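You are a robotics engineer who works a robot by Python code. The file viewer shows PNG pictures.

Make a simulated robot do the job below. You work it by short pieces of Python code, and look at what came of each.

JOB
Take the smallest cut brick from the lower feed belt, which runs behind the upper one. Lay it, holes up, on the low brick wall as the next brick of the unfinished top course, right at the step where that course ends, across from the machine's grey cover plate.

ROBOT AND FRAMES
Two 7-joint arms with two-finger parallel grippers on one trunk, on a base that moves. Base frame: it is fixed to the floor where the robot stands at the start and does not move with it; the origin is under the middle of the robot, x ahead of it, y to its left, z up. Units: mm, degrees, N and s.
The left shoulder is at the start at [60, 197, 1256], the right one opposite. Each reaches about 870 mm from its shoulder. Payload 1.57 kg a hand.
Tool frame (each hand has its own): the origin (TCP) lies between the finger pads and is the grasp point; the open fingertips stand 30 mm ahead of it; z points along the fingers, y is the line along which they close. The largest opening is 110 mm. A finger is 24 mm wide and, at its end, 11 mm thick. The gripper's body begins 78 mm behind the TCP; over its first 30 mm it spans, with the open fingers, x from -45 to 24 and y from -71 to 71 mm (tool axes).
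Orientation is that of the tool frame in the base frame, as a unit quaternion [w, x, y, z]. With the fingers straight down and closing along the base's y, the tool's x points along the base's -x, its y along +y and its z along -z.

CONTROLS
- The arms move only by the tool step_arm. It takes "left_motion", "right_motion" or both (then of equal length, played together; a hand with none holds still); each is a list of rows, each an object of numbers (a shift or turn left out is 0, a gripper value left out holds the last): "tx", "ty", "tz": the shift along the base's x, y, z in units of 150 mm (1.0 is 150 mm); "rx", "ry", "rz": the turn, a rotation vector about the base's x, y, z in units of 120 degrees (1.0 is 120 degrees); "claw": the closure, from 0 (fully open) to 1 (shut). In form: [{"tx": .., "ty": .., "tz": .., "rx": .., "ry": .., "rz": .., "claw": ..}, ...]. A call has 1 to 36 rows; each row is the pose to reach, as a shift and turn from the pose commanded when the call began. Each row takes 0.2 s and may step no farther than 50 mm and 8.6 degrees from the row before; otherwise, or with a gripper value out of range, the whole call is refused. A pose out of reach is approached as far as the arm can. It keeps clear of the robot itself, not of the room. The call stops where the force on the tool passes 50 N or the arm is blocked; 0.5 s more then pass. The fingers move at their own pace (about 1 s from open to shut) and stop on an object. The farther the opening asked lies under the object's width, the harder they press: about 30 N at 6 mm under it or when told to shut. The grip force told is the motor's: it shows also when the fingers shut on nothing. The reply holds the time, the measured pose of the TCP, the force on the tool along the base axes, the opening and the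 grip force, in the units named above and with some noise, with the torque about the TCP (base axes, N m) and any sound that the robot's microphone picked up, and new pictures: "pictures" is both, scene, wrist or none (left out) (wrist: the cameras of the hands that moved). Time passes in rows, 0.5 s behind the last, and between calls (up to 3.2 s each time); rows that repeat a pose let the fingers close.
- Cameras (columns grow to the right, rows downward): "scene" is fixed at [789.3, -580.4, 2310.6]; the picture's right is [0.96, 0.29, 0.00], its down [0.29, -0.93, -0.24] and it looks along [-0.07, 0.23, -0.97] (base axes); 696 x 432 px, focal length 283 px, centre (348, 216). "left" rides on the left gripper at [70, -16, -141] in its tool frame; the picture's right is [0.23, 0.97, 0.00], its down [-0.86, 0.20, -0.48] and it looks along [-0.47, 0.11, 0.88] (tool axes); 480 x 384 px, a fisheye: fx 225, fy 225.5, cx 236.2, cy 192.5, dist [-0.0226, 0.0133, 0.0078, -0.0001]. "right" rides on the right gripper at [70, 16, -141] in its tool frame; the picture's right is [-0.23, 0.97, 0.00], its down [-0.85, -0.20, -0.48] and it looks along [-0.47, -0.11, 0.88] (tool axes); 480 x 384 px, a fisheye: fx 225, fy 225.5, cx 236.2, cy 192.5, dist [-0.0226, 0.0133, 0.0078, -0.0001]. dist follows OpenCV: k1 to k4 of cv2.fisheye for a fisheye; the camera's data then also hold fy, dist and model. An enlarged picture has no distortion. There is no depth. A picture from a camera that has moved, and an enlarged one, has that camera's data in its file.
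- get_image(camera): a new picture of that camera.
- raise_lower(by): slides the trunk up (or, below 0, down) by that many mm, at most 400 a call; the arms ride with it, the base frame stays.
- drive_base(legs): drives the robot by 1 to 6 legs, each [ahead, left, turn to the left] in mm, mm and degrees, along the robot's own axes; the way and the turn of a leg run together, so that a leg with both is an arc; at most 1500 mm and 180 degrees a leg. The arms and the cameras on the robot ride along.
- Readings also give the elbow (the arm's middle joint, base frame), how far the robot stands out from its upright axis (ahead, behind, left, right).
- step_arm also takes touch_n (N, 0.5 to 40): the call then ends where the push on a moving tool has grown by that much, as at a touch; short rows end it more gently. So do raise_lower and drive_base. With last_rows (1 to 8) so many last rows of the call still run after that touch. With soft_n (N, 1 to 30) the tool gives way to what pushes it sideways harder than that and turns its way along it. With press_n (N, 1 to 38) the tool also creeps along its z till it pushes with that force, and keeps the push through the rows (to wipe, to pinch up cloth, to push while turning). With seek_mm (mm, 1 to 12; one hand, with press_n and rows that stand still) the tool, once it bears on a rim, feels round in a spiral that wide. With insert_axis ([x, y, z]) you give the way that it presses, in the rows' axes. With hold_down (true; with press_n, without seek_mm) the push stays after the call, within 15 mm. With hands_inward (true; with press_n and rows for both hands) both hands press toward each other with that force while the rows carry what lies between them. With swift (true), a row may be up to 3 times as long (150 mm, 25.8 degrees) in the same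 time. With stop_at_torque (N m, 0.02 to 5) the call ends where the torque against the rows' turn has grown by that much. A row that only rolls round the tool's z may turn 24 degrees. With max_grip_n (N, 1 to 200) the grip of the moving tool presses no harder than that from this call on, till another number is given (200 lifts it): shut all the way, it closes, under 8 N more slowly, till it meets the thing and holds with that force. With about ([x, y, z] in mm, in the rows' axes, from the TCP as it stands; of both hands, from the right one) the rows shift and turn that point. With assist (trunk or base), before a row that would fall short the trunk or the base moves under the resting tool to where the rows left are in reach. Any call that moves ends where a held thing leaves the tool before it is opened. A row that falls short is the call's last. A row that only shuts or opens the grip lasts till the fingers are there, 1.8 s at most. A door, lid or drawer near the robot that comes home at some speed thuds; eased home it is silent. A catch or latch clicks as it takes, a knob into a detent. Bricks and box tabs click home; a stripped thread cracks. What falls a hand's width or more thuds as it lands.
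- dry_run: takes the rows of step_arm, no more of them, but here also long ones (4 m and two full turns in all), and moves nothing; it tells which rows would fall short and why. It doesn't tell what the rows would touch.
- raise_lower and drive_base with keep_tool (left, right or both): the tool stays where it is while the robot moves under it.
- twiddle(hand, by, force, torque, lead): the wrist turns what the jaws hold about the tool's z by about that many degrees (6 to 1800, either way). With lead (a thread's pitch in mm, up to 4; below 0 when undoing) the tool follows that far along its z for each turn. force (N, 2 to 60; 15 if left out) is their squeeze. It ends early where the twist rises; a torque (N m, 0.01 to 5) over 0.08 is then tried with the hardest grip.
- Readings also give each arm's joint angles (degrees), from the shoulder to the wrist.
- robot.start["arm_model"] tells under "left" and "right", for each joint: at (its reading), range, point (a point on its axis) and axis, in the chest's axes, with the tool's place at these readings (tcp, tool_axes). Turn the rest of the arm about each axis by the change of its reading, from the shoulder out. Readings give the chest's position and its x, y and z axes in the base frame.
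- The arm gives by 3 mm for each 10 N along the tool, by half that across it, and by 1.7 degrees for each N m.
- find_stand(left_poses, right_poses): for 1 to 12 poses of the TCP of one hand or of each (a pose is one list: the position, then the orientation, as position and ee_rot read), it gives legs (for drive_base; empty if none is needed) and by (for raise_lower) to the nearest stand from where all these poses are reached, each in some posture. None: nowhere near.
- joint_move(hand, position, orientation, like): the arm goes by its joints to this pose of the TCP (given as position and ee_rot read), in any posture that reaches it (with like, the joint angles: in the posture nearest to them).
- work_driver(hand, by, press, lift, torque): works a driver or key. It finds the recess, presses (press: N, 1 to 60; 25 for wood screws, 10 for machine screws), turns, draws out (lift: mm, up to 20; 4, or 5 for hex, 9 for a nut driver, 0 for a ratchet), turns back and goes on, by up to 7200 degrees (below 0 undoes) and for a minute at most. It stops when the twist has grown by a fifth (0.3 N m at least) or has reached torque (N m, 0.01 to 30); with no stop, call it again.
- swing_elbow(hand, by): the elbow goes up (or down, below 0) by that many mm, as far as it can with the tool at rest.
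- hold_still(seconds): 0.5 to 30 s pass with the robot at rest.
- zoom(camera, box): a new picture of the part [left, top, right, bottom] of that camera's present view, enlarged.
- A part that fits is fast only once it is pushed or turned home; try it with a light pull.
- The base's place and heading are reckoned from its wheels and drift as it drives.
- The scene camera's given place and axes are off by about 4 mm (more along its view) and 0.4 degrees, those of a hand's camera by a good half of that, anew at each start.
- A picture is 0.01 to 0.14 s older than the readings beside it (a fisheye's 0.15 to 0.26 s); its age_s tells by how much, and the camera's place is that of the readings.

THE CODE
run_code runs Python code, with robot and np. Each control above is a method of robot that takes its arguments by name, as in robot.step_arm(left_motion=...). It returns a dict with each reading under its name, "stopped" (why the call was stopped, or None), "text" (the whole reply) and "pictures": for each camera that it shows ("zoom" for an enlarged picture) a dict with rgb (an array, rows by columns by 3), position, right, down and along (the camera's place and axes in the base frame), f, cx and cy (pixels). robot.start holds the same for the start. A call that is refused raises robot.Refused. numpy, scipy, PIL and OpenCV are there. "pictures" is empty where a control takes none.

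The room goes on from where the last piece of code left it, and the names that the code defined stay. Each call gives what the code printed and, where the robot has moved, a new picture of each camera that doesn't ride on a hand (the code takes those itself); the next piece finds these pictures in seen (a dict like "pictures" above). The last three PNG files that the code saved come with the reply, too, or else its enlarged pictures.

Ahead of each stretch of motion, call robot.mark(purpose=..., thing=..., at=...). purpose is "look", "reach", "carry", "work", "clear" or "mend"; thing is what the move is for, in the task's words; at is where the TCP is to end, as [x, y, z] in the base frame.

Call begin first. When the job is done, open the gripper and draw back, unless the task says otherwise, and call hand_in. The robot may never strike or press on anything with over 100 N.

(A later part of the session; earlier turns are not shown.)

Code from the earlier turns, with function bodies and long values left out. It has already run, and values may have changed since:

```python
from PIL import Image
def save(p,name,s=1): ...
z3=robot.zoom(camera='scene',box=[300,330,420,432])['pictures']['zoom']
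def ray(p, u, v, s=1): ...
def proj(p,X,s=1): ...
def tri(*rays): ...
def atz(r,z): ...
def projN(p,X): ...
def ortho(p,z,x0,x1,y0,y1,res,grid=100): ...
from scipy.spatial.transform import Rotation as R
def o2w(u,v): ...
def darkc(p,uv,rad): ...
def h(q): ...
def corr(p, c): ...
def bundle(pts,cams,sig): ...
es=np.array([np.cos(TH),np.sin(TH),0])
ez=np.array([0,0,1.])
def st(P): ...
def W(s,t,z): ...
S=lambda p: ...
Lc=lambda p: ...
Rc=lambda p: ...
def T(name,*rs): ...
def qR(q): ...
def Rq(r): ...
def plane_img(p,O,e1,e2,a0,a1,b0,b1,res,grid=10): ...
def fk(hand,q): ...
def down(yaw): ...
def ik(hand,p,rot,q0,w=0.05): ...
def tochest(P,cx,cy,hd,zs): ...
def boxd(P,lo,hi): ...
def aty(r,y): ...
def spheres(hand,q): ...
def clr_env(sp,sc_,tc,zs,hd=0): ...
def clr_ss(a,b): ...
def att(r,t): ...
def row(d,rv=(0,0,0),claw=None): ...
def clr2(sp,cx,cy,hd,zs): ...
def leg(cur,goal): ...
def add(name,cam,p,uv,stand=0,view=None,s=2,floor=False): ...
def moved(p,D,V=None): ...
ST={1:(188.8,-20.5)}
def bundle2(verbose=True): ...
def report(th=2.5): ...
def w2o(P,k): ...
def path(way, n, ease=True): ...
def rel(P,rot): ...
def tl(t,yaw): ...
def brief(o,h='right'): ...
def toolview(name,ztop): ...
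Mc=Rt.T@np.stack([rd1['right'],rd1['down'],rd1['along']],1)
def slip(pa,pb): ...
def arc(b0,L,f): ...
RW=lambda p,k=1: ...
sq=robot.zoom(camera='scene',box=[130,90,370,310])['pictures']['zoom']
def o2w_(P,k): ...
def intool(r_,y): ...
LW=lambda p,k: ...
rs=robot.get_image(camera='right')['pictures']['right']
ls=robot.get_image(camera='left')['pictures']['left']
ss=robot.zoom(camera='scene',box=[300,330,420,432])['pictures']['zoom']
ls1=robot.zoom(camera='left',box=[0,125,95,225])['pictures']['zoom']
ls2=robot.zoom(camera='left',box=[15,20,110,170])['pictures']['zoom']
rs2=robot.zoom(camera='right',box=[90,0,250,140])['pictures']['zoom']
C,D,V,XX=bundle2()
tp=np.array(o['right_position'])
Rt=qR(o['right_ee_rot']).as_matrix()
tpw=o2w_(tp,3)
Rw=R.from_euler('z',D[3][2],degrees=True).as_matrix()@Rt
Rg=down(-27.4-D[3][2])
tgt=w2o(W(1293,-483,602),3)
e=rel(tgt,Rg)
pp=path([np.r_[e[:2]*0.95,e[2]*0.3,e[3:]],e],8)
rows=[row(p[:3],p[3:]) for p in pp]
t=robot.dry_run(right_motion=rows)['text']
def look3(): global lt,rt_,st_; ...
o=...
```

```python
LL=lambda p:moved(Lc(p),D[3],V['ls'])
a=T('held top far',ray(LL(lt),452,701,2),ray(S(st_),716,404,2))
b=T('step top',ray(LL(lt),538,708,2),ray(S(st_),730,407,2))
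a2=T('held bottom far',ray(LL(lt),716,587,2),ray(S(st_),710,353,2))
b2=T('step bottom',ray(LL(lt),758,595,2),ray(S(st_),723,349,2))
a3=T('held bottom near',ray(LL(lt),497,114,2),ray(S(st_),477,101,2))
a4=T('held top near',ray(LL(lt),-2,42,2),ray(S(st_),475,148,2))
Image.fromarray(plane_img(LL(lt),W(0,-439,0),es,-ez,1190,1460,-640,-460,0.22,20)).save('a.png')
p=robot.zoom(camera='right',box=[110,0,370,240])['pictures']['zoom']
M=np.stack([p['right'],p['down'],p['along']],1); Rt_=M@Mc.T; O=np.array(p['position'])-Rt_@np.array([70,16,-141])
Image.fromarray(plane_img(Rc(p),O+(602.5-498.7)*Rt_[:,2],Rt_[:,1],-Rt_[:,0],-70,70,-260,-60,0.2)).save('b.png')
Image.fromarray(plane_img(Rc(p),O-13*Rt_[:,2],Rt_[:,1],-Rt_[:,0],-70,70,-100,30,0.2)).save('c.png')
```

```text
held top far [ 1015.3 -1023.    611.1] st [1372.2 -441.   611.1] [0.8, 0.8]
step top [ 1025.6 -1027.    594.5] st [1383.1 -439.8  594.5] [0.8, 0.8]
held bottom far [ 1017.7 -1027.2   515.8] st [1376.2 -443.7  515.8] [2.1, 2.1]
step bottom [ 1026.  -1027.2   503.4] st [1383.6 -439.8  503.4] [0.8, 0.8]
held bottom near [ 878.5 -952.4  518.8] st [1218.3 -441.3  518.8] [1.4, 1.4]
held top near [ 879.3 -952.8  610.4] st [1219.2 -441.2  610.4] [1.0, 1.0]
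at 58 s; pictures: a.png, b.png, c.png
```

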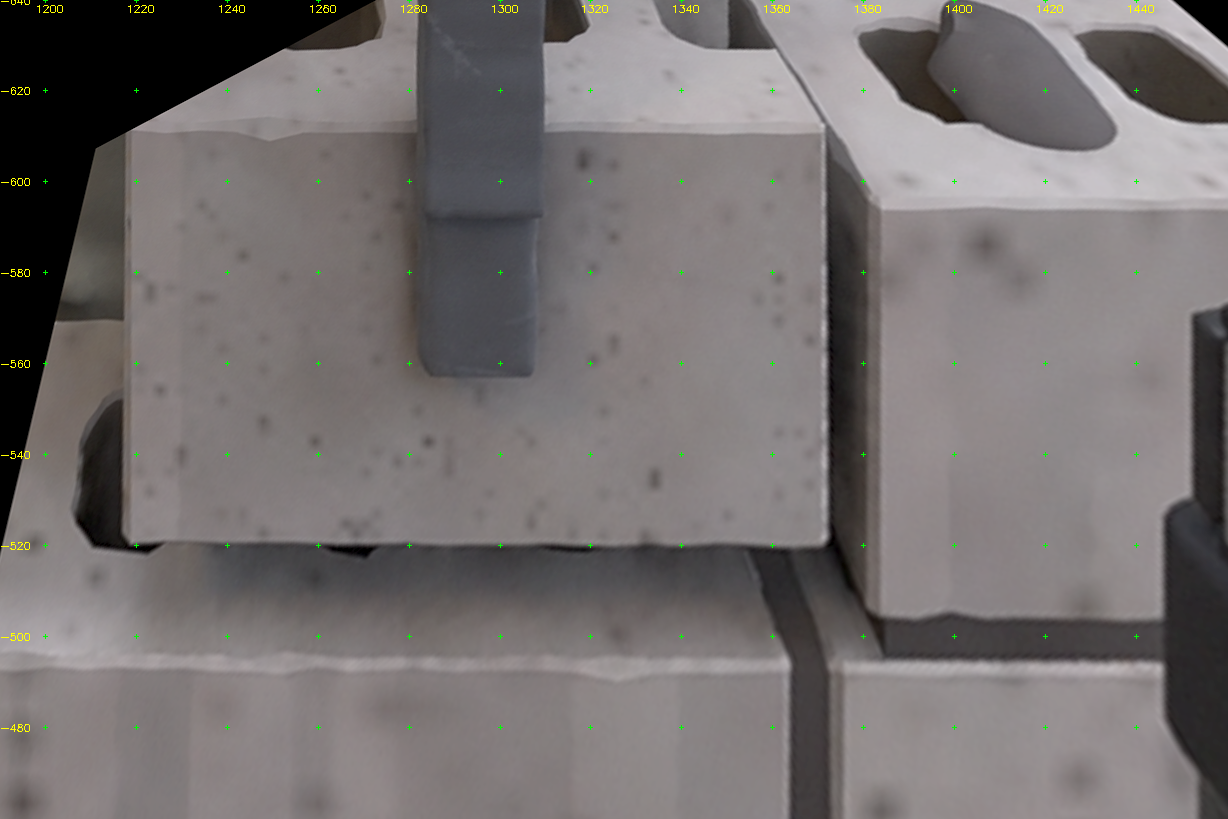

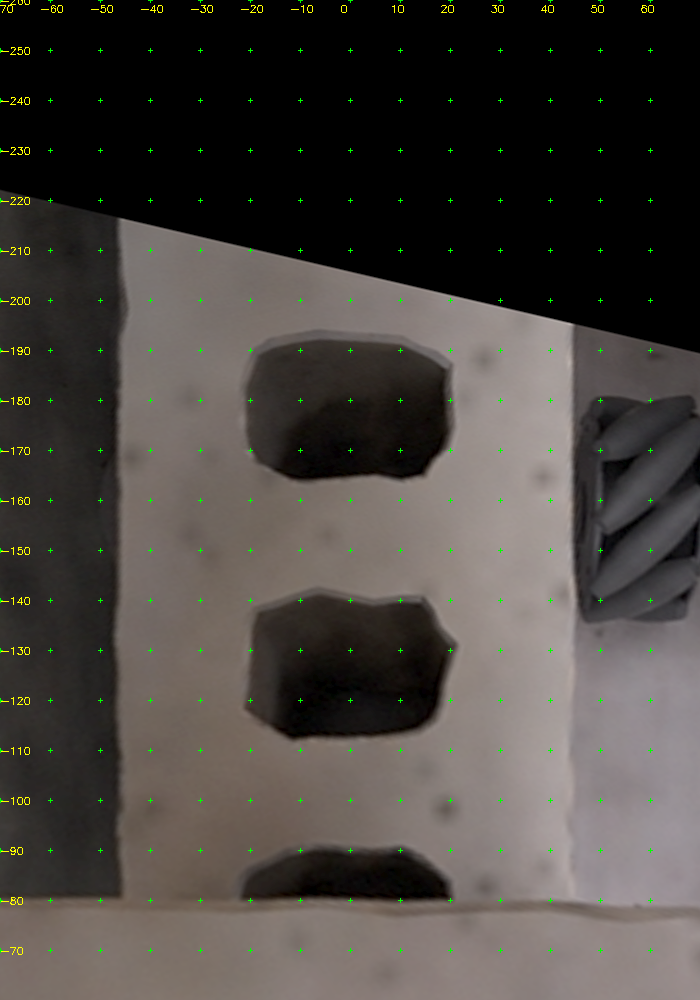

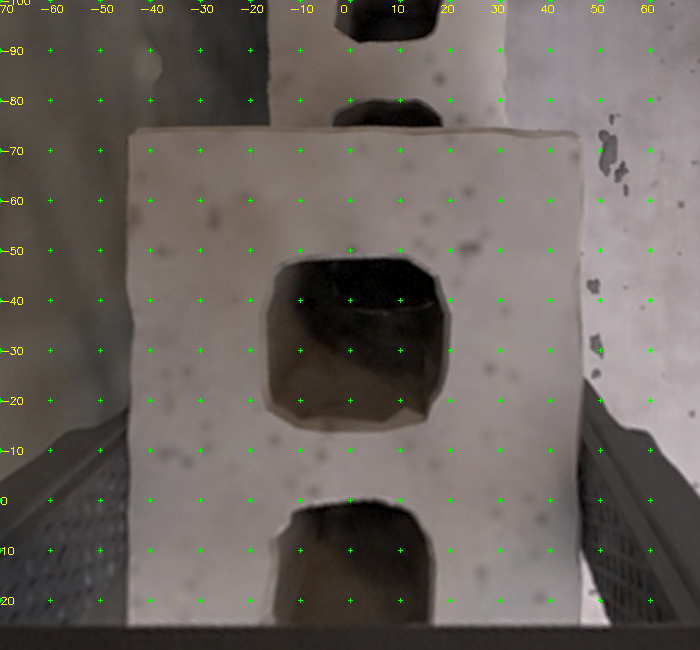

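```python
cur=np.array(o['right_position']); eso=R.from_euler('z',-D[3][2],degrees=True).apply(es)
rows=[row(eso*a+[0,0,-z]) for a,z in ((3,4),(5,9),(6,14),(6,19),(6,23),(6,25.5),(6,27.5),(6,29.5),(6,31.5),(6,33))]
robot.mark(purpose='carry',thing='smallest cut brick, to the step of the top course',at=[float(v) for v in cur+6*eso+[0,0,-26]])
o=robot.step_arm(right_motion=rows,touch_n=14); brief(o); print(st(o2w_(o['right_position'],3)))
look3()
Image.fromarray(plane_img(LL(lt),W(0,-439,0),es,-ez,1190,1460,-640,-460,0.22,20)).save('a.png')
```

```text
{'stopped': "stopped in row 10 (right hand): the force on the tool changed by as much as was asked; the commanded pose now lies on the row's line, as far along as the tool got", 'time_s': 60.6, 'right_position': [930.3, -1026.9, 576.3], 'right_ee_rot': [-0.002, 0.235, 0.972, 0.0], 'right_contact_force': [-1.1, 2.0, -16.7], 'right_wrist_torque': [-0.21, -0.12, -0.01], 'right_grip_width': 92.2, 'right_gripper_force': 29.9, 'right_joint angles': [21.5, 53.1, 8.6, 81.9, -9.8, 45.7, -8.9], 'right_elbow': [734.6, -873.5, 1014.6], "right joints allow a turn about the tool's z of": [220.0, -190.0], 'robot x, y, heading': [582.8, -474.2, -26.7], 'chest position': [587.0, -477.6, 855.7]}
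["right joints allow a turn about the tool's z of: [220.0, -190.0]", "stopped in row 10 (right hand): the force on the tool changed by as much as was asked; the commanded pose now lies on the row's line, as far along as the tool got"]
[1300.1 -482.   576.3]
at 61 s; pictures: scene, b.png, c.png, a.png
```

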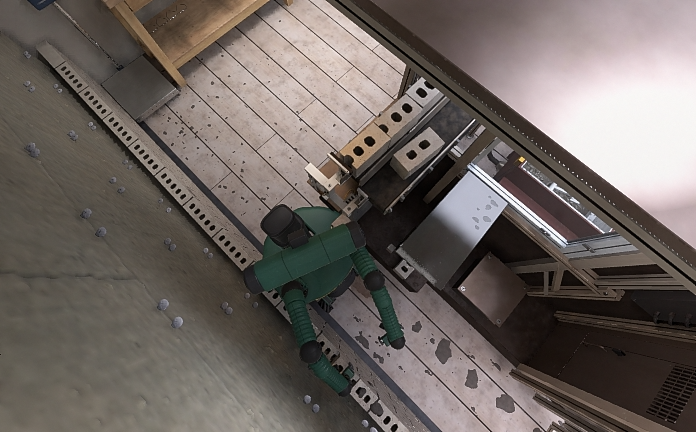

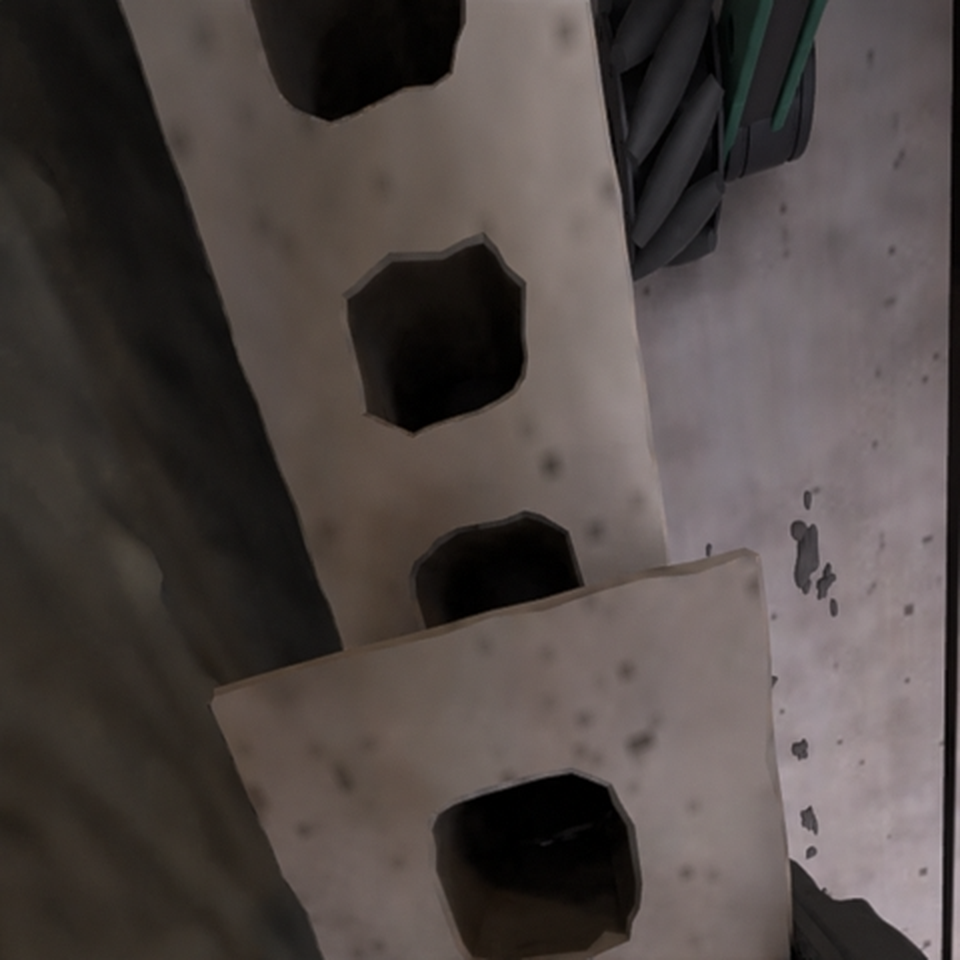

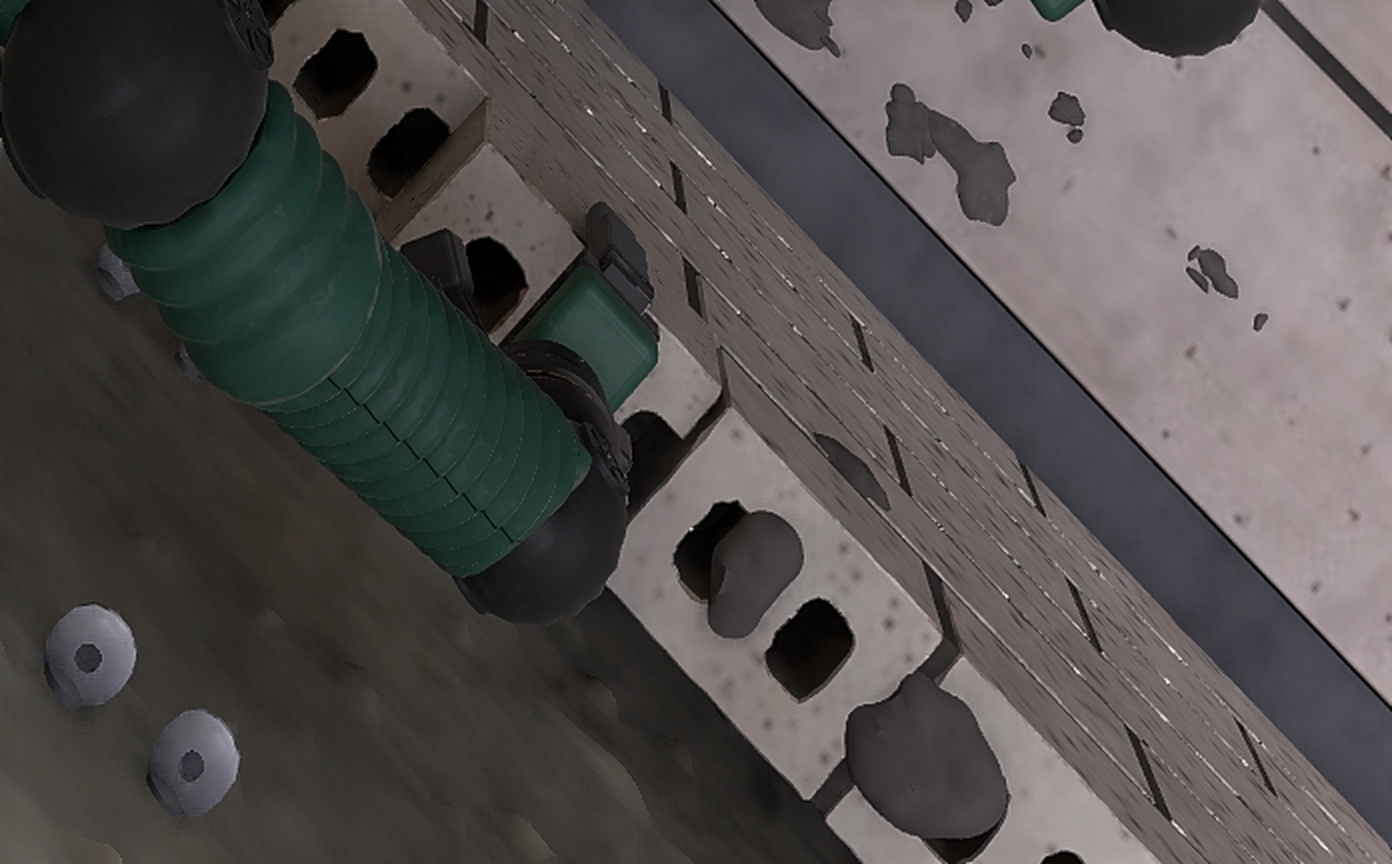

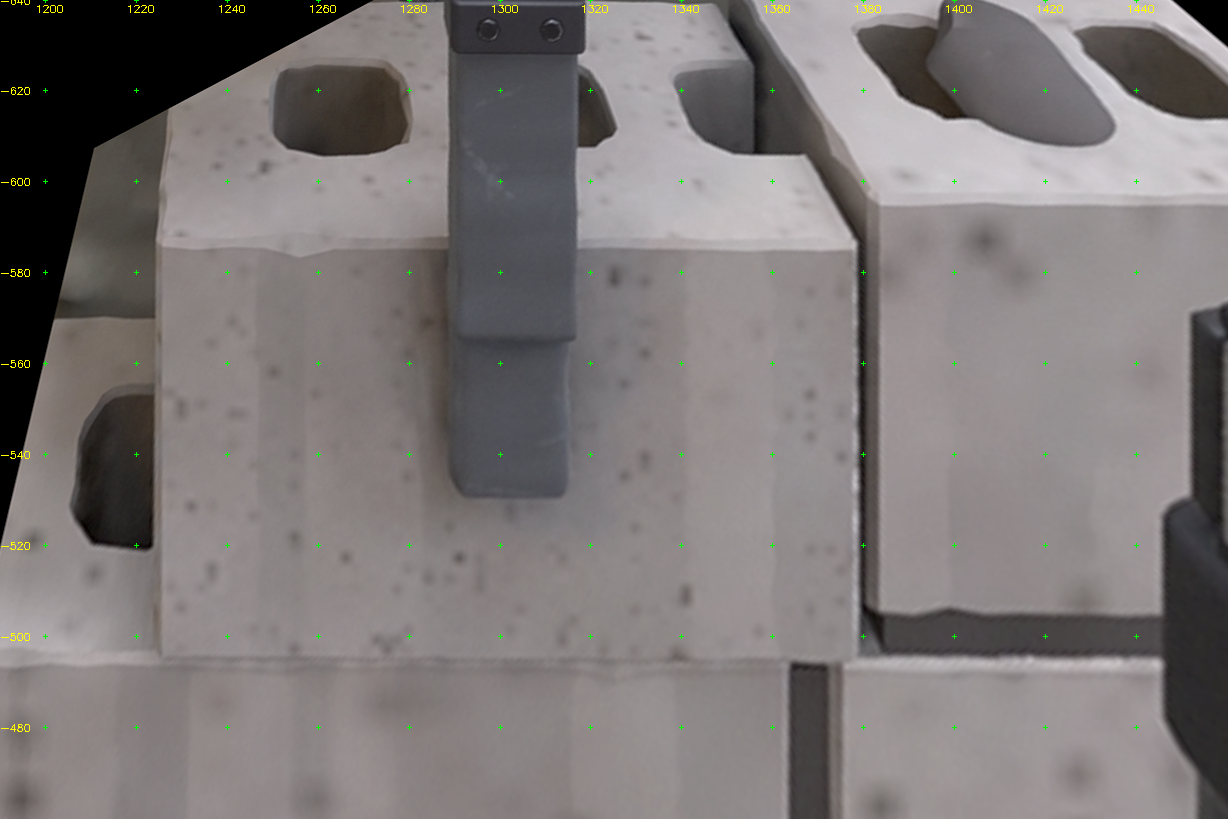

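```python
cur=np.array(o['right_position']); eto=np.cross(ez,eso)
robot.mark(purpose='clear',thing='smallest cut brick',at=[float(v) for v in cur+[0,0,155]-35*eso+25*eto])
o=robot.step_arm(right_motion=[row([0,0,-2]),row([0,0,-2],claw=0)]); brief(o)
if o['right_grip_width']>105:
    rows=[row(np.array([0,0,z])-a*35*eso+a*25*eto) for z,a in ((12,0),(38,0),(72,0.05),(108,0.35),(138,0.72),(157,1))]
    o=robot.step_arm(right_motion=rows); brief(o)
look3()
Image.fromarray(plane_img(LL(lt),W(0,-439,0),es,-ez,1190,1460,-660,-460,0.22,20)).save('a.png')
rz_=robot.zoom(camera='right',box=[140,60,340,250])['pictures']['zoom']; save(rz_,'b.png',2)
sz=robot.zoom(camera='scene',box=[320,70,480,230])['pictures']['zoom']; save(sz,'c.png',2)
```

```text
{'stopped': None, 'time_s': 62.3, 'right_position': [929.7, -1027.6, 574.0], 'right_ee_rot': [0.001, 0.234, 0.972, -0.002], 'right_contact_force': [0.1, 0.7, 0.7], 'right_wrist_torque': [0.02, 0.02, 0.03], 'right_grip_width': 109.9, 'right_gripper_force': 0.0, 'right_joint angles': [21.4, 53.7, 8.4, 81.7, -9.9, 44.9, -8.9], 'right_elbow': [734.5, -872.7, 1011.4], "right joints allow a turn about the tool's z of": [220.0, -190.0], 'robot x, y, heading': [582.8, -474.2, -26.7], 'chest position': [585.6, -476.5, 855.4]}
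["right joints allow a turn about the tool's z of: [220.0, -190.0]"]
{'stopped': None, 'time_s': 64.0, 'right_position': [909.1, -988.7, 732.2], 'right_ee_rot': [0.002, 0.235, 0.972, -0.003], 'right_contact_force': [-0.2, 0.7, 0.9], 'right_wrist_torque': [0.02, -0.01, 0.0], 'right_grip_width': 109.9, 'right_gripper_force': 0.1, 'right_joint angles': [21.7, 31.0, 10.5, 90.4, -6.6, 58.6, -8.8], 'right_elbow': [677.6, -813.8, 1101.5], "right joints allow a turn about the tool's z of": [220.0, -200.0], 'robot x, y, heading': [582.9, -474.2, -26.7], 'chest position': [585.5, -476.2, 855.4]}
["right joints allow a turn about the tool's z of: [220.0, -200.0]"]
at 64 s; pictures: scene, a.png, b.png, c.png
```

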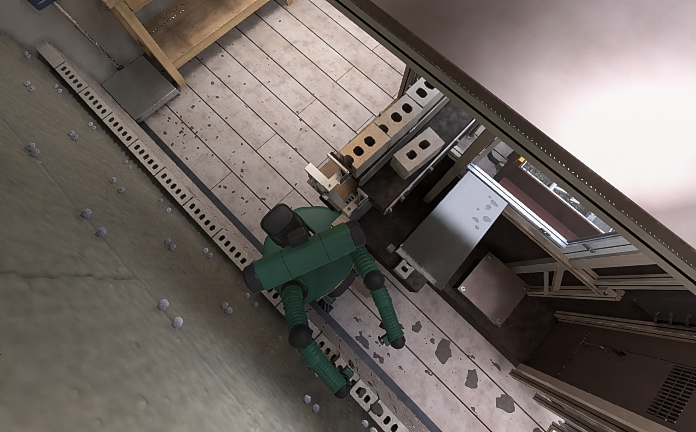

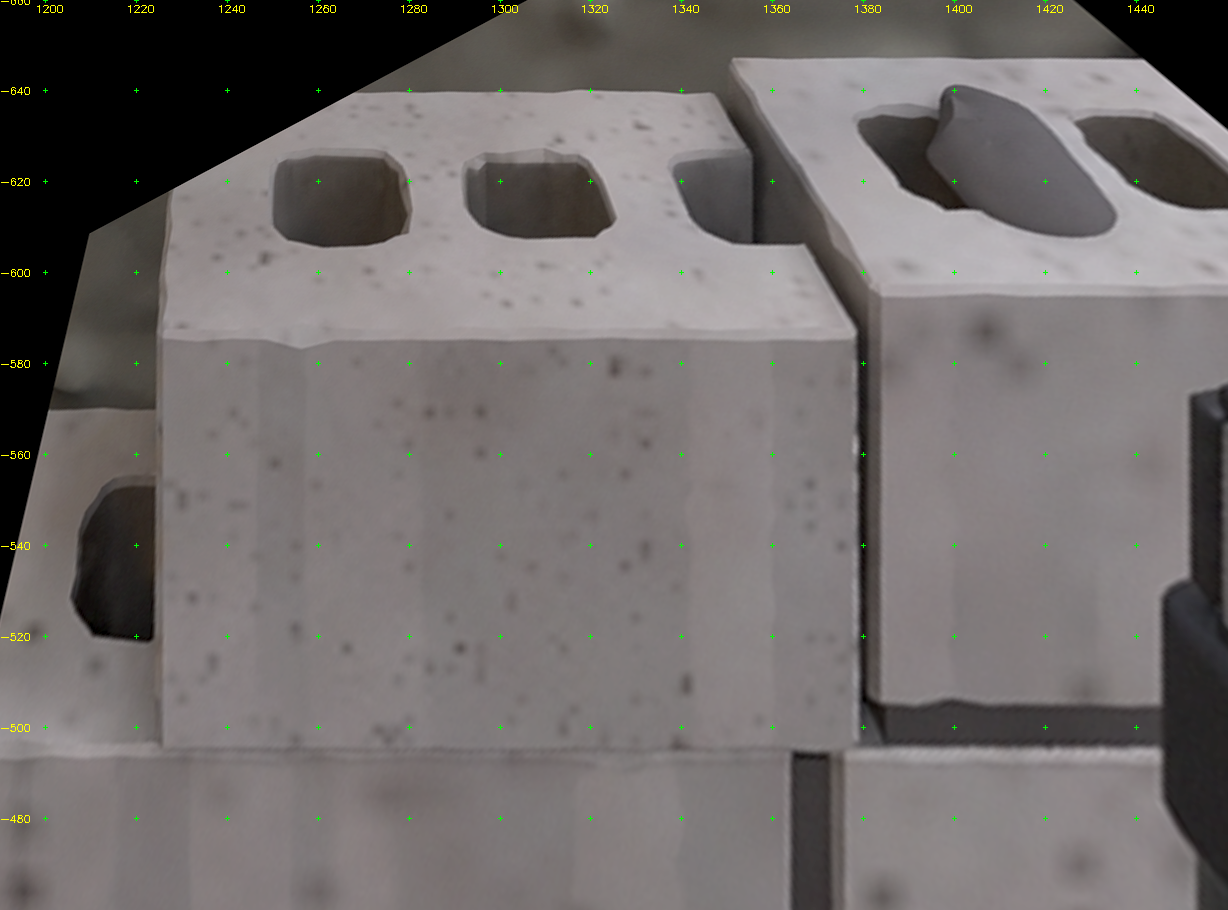

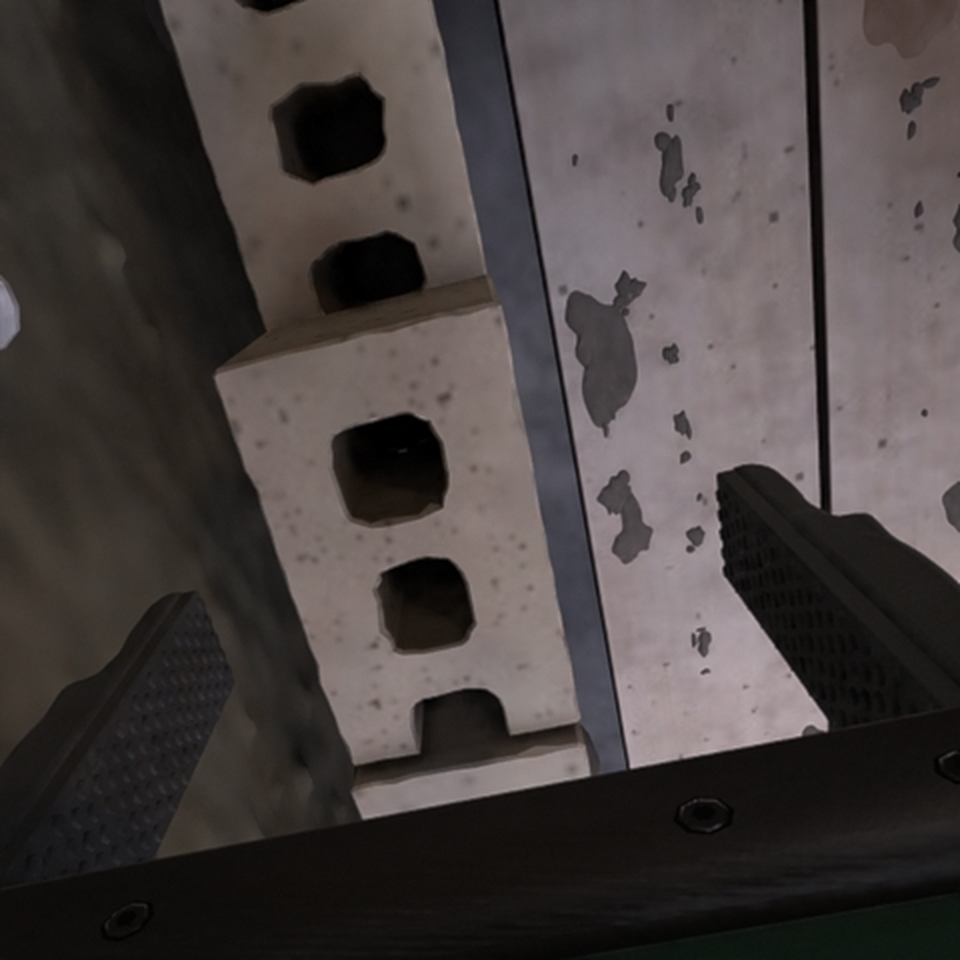

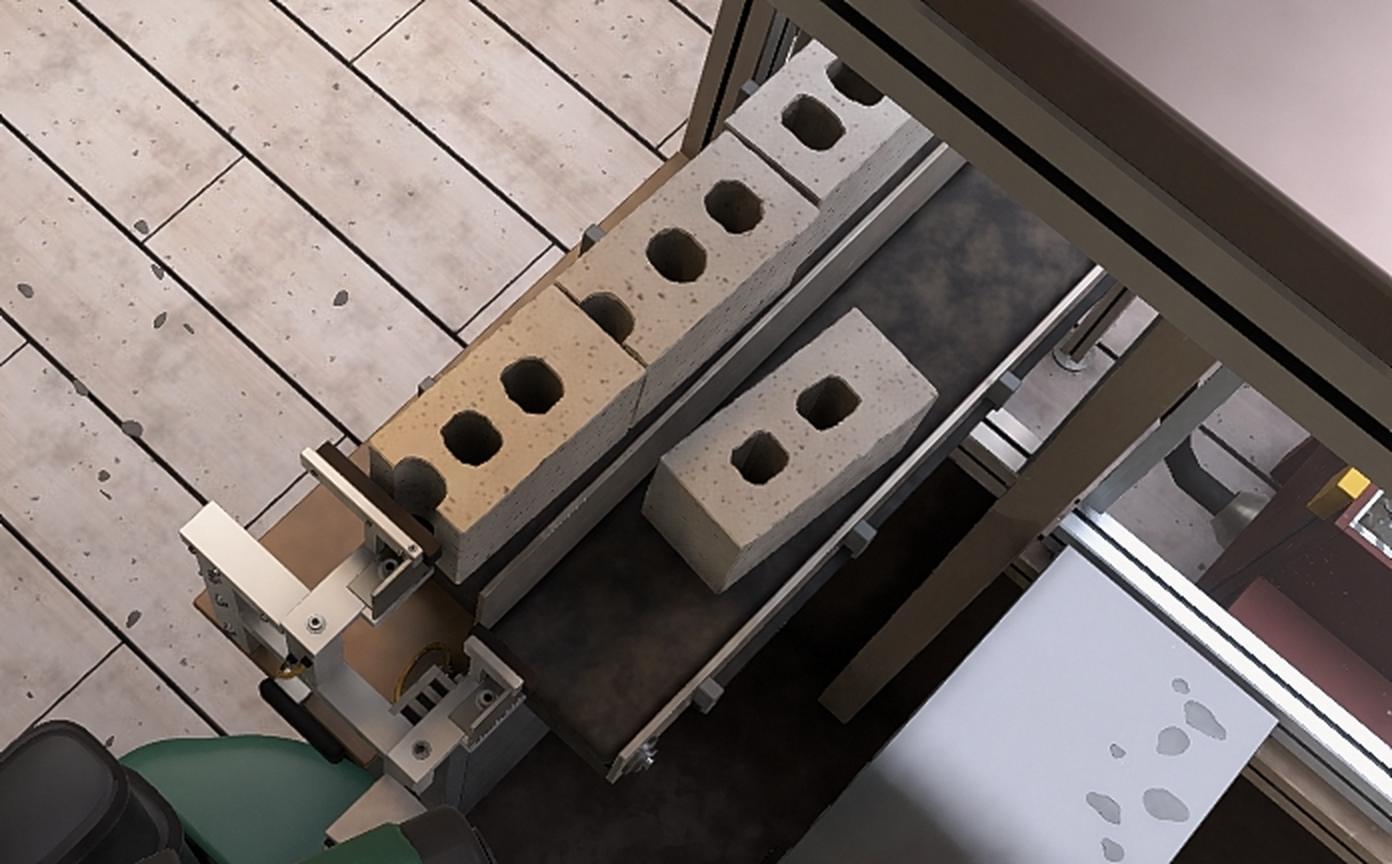

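Request:
hand_in()

```text
Handed in.
```

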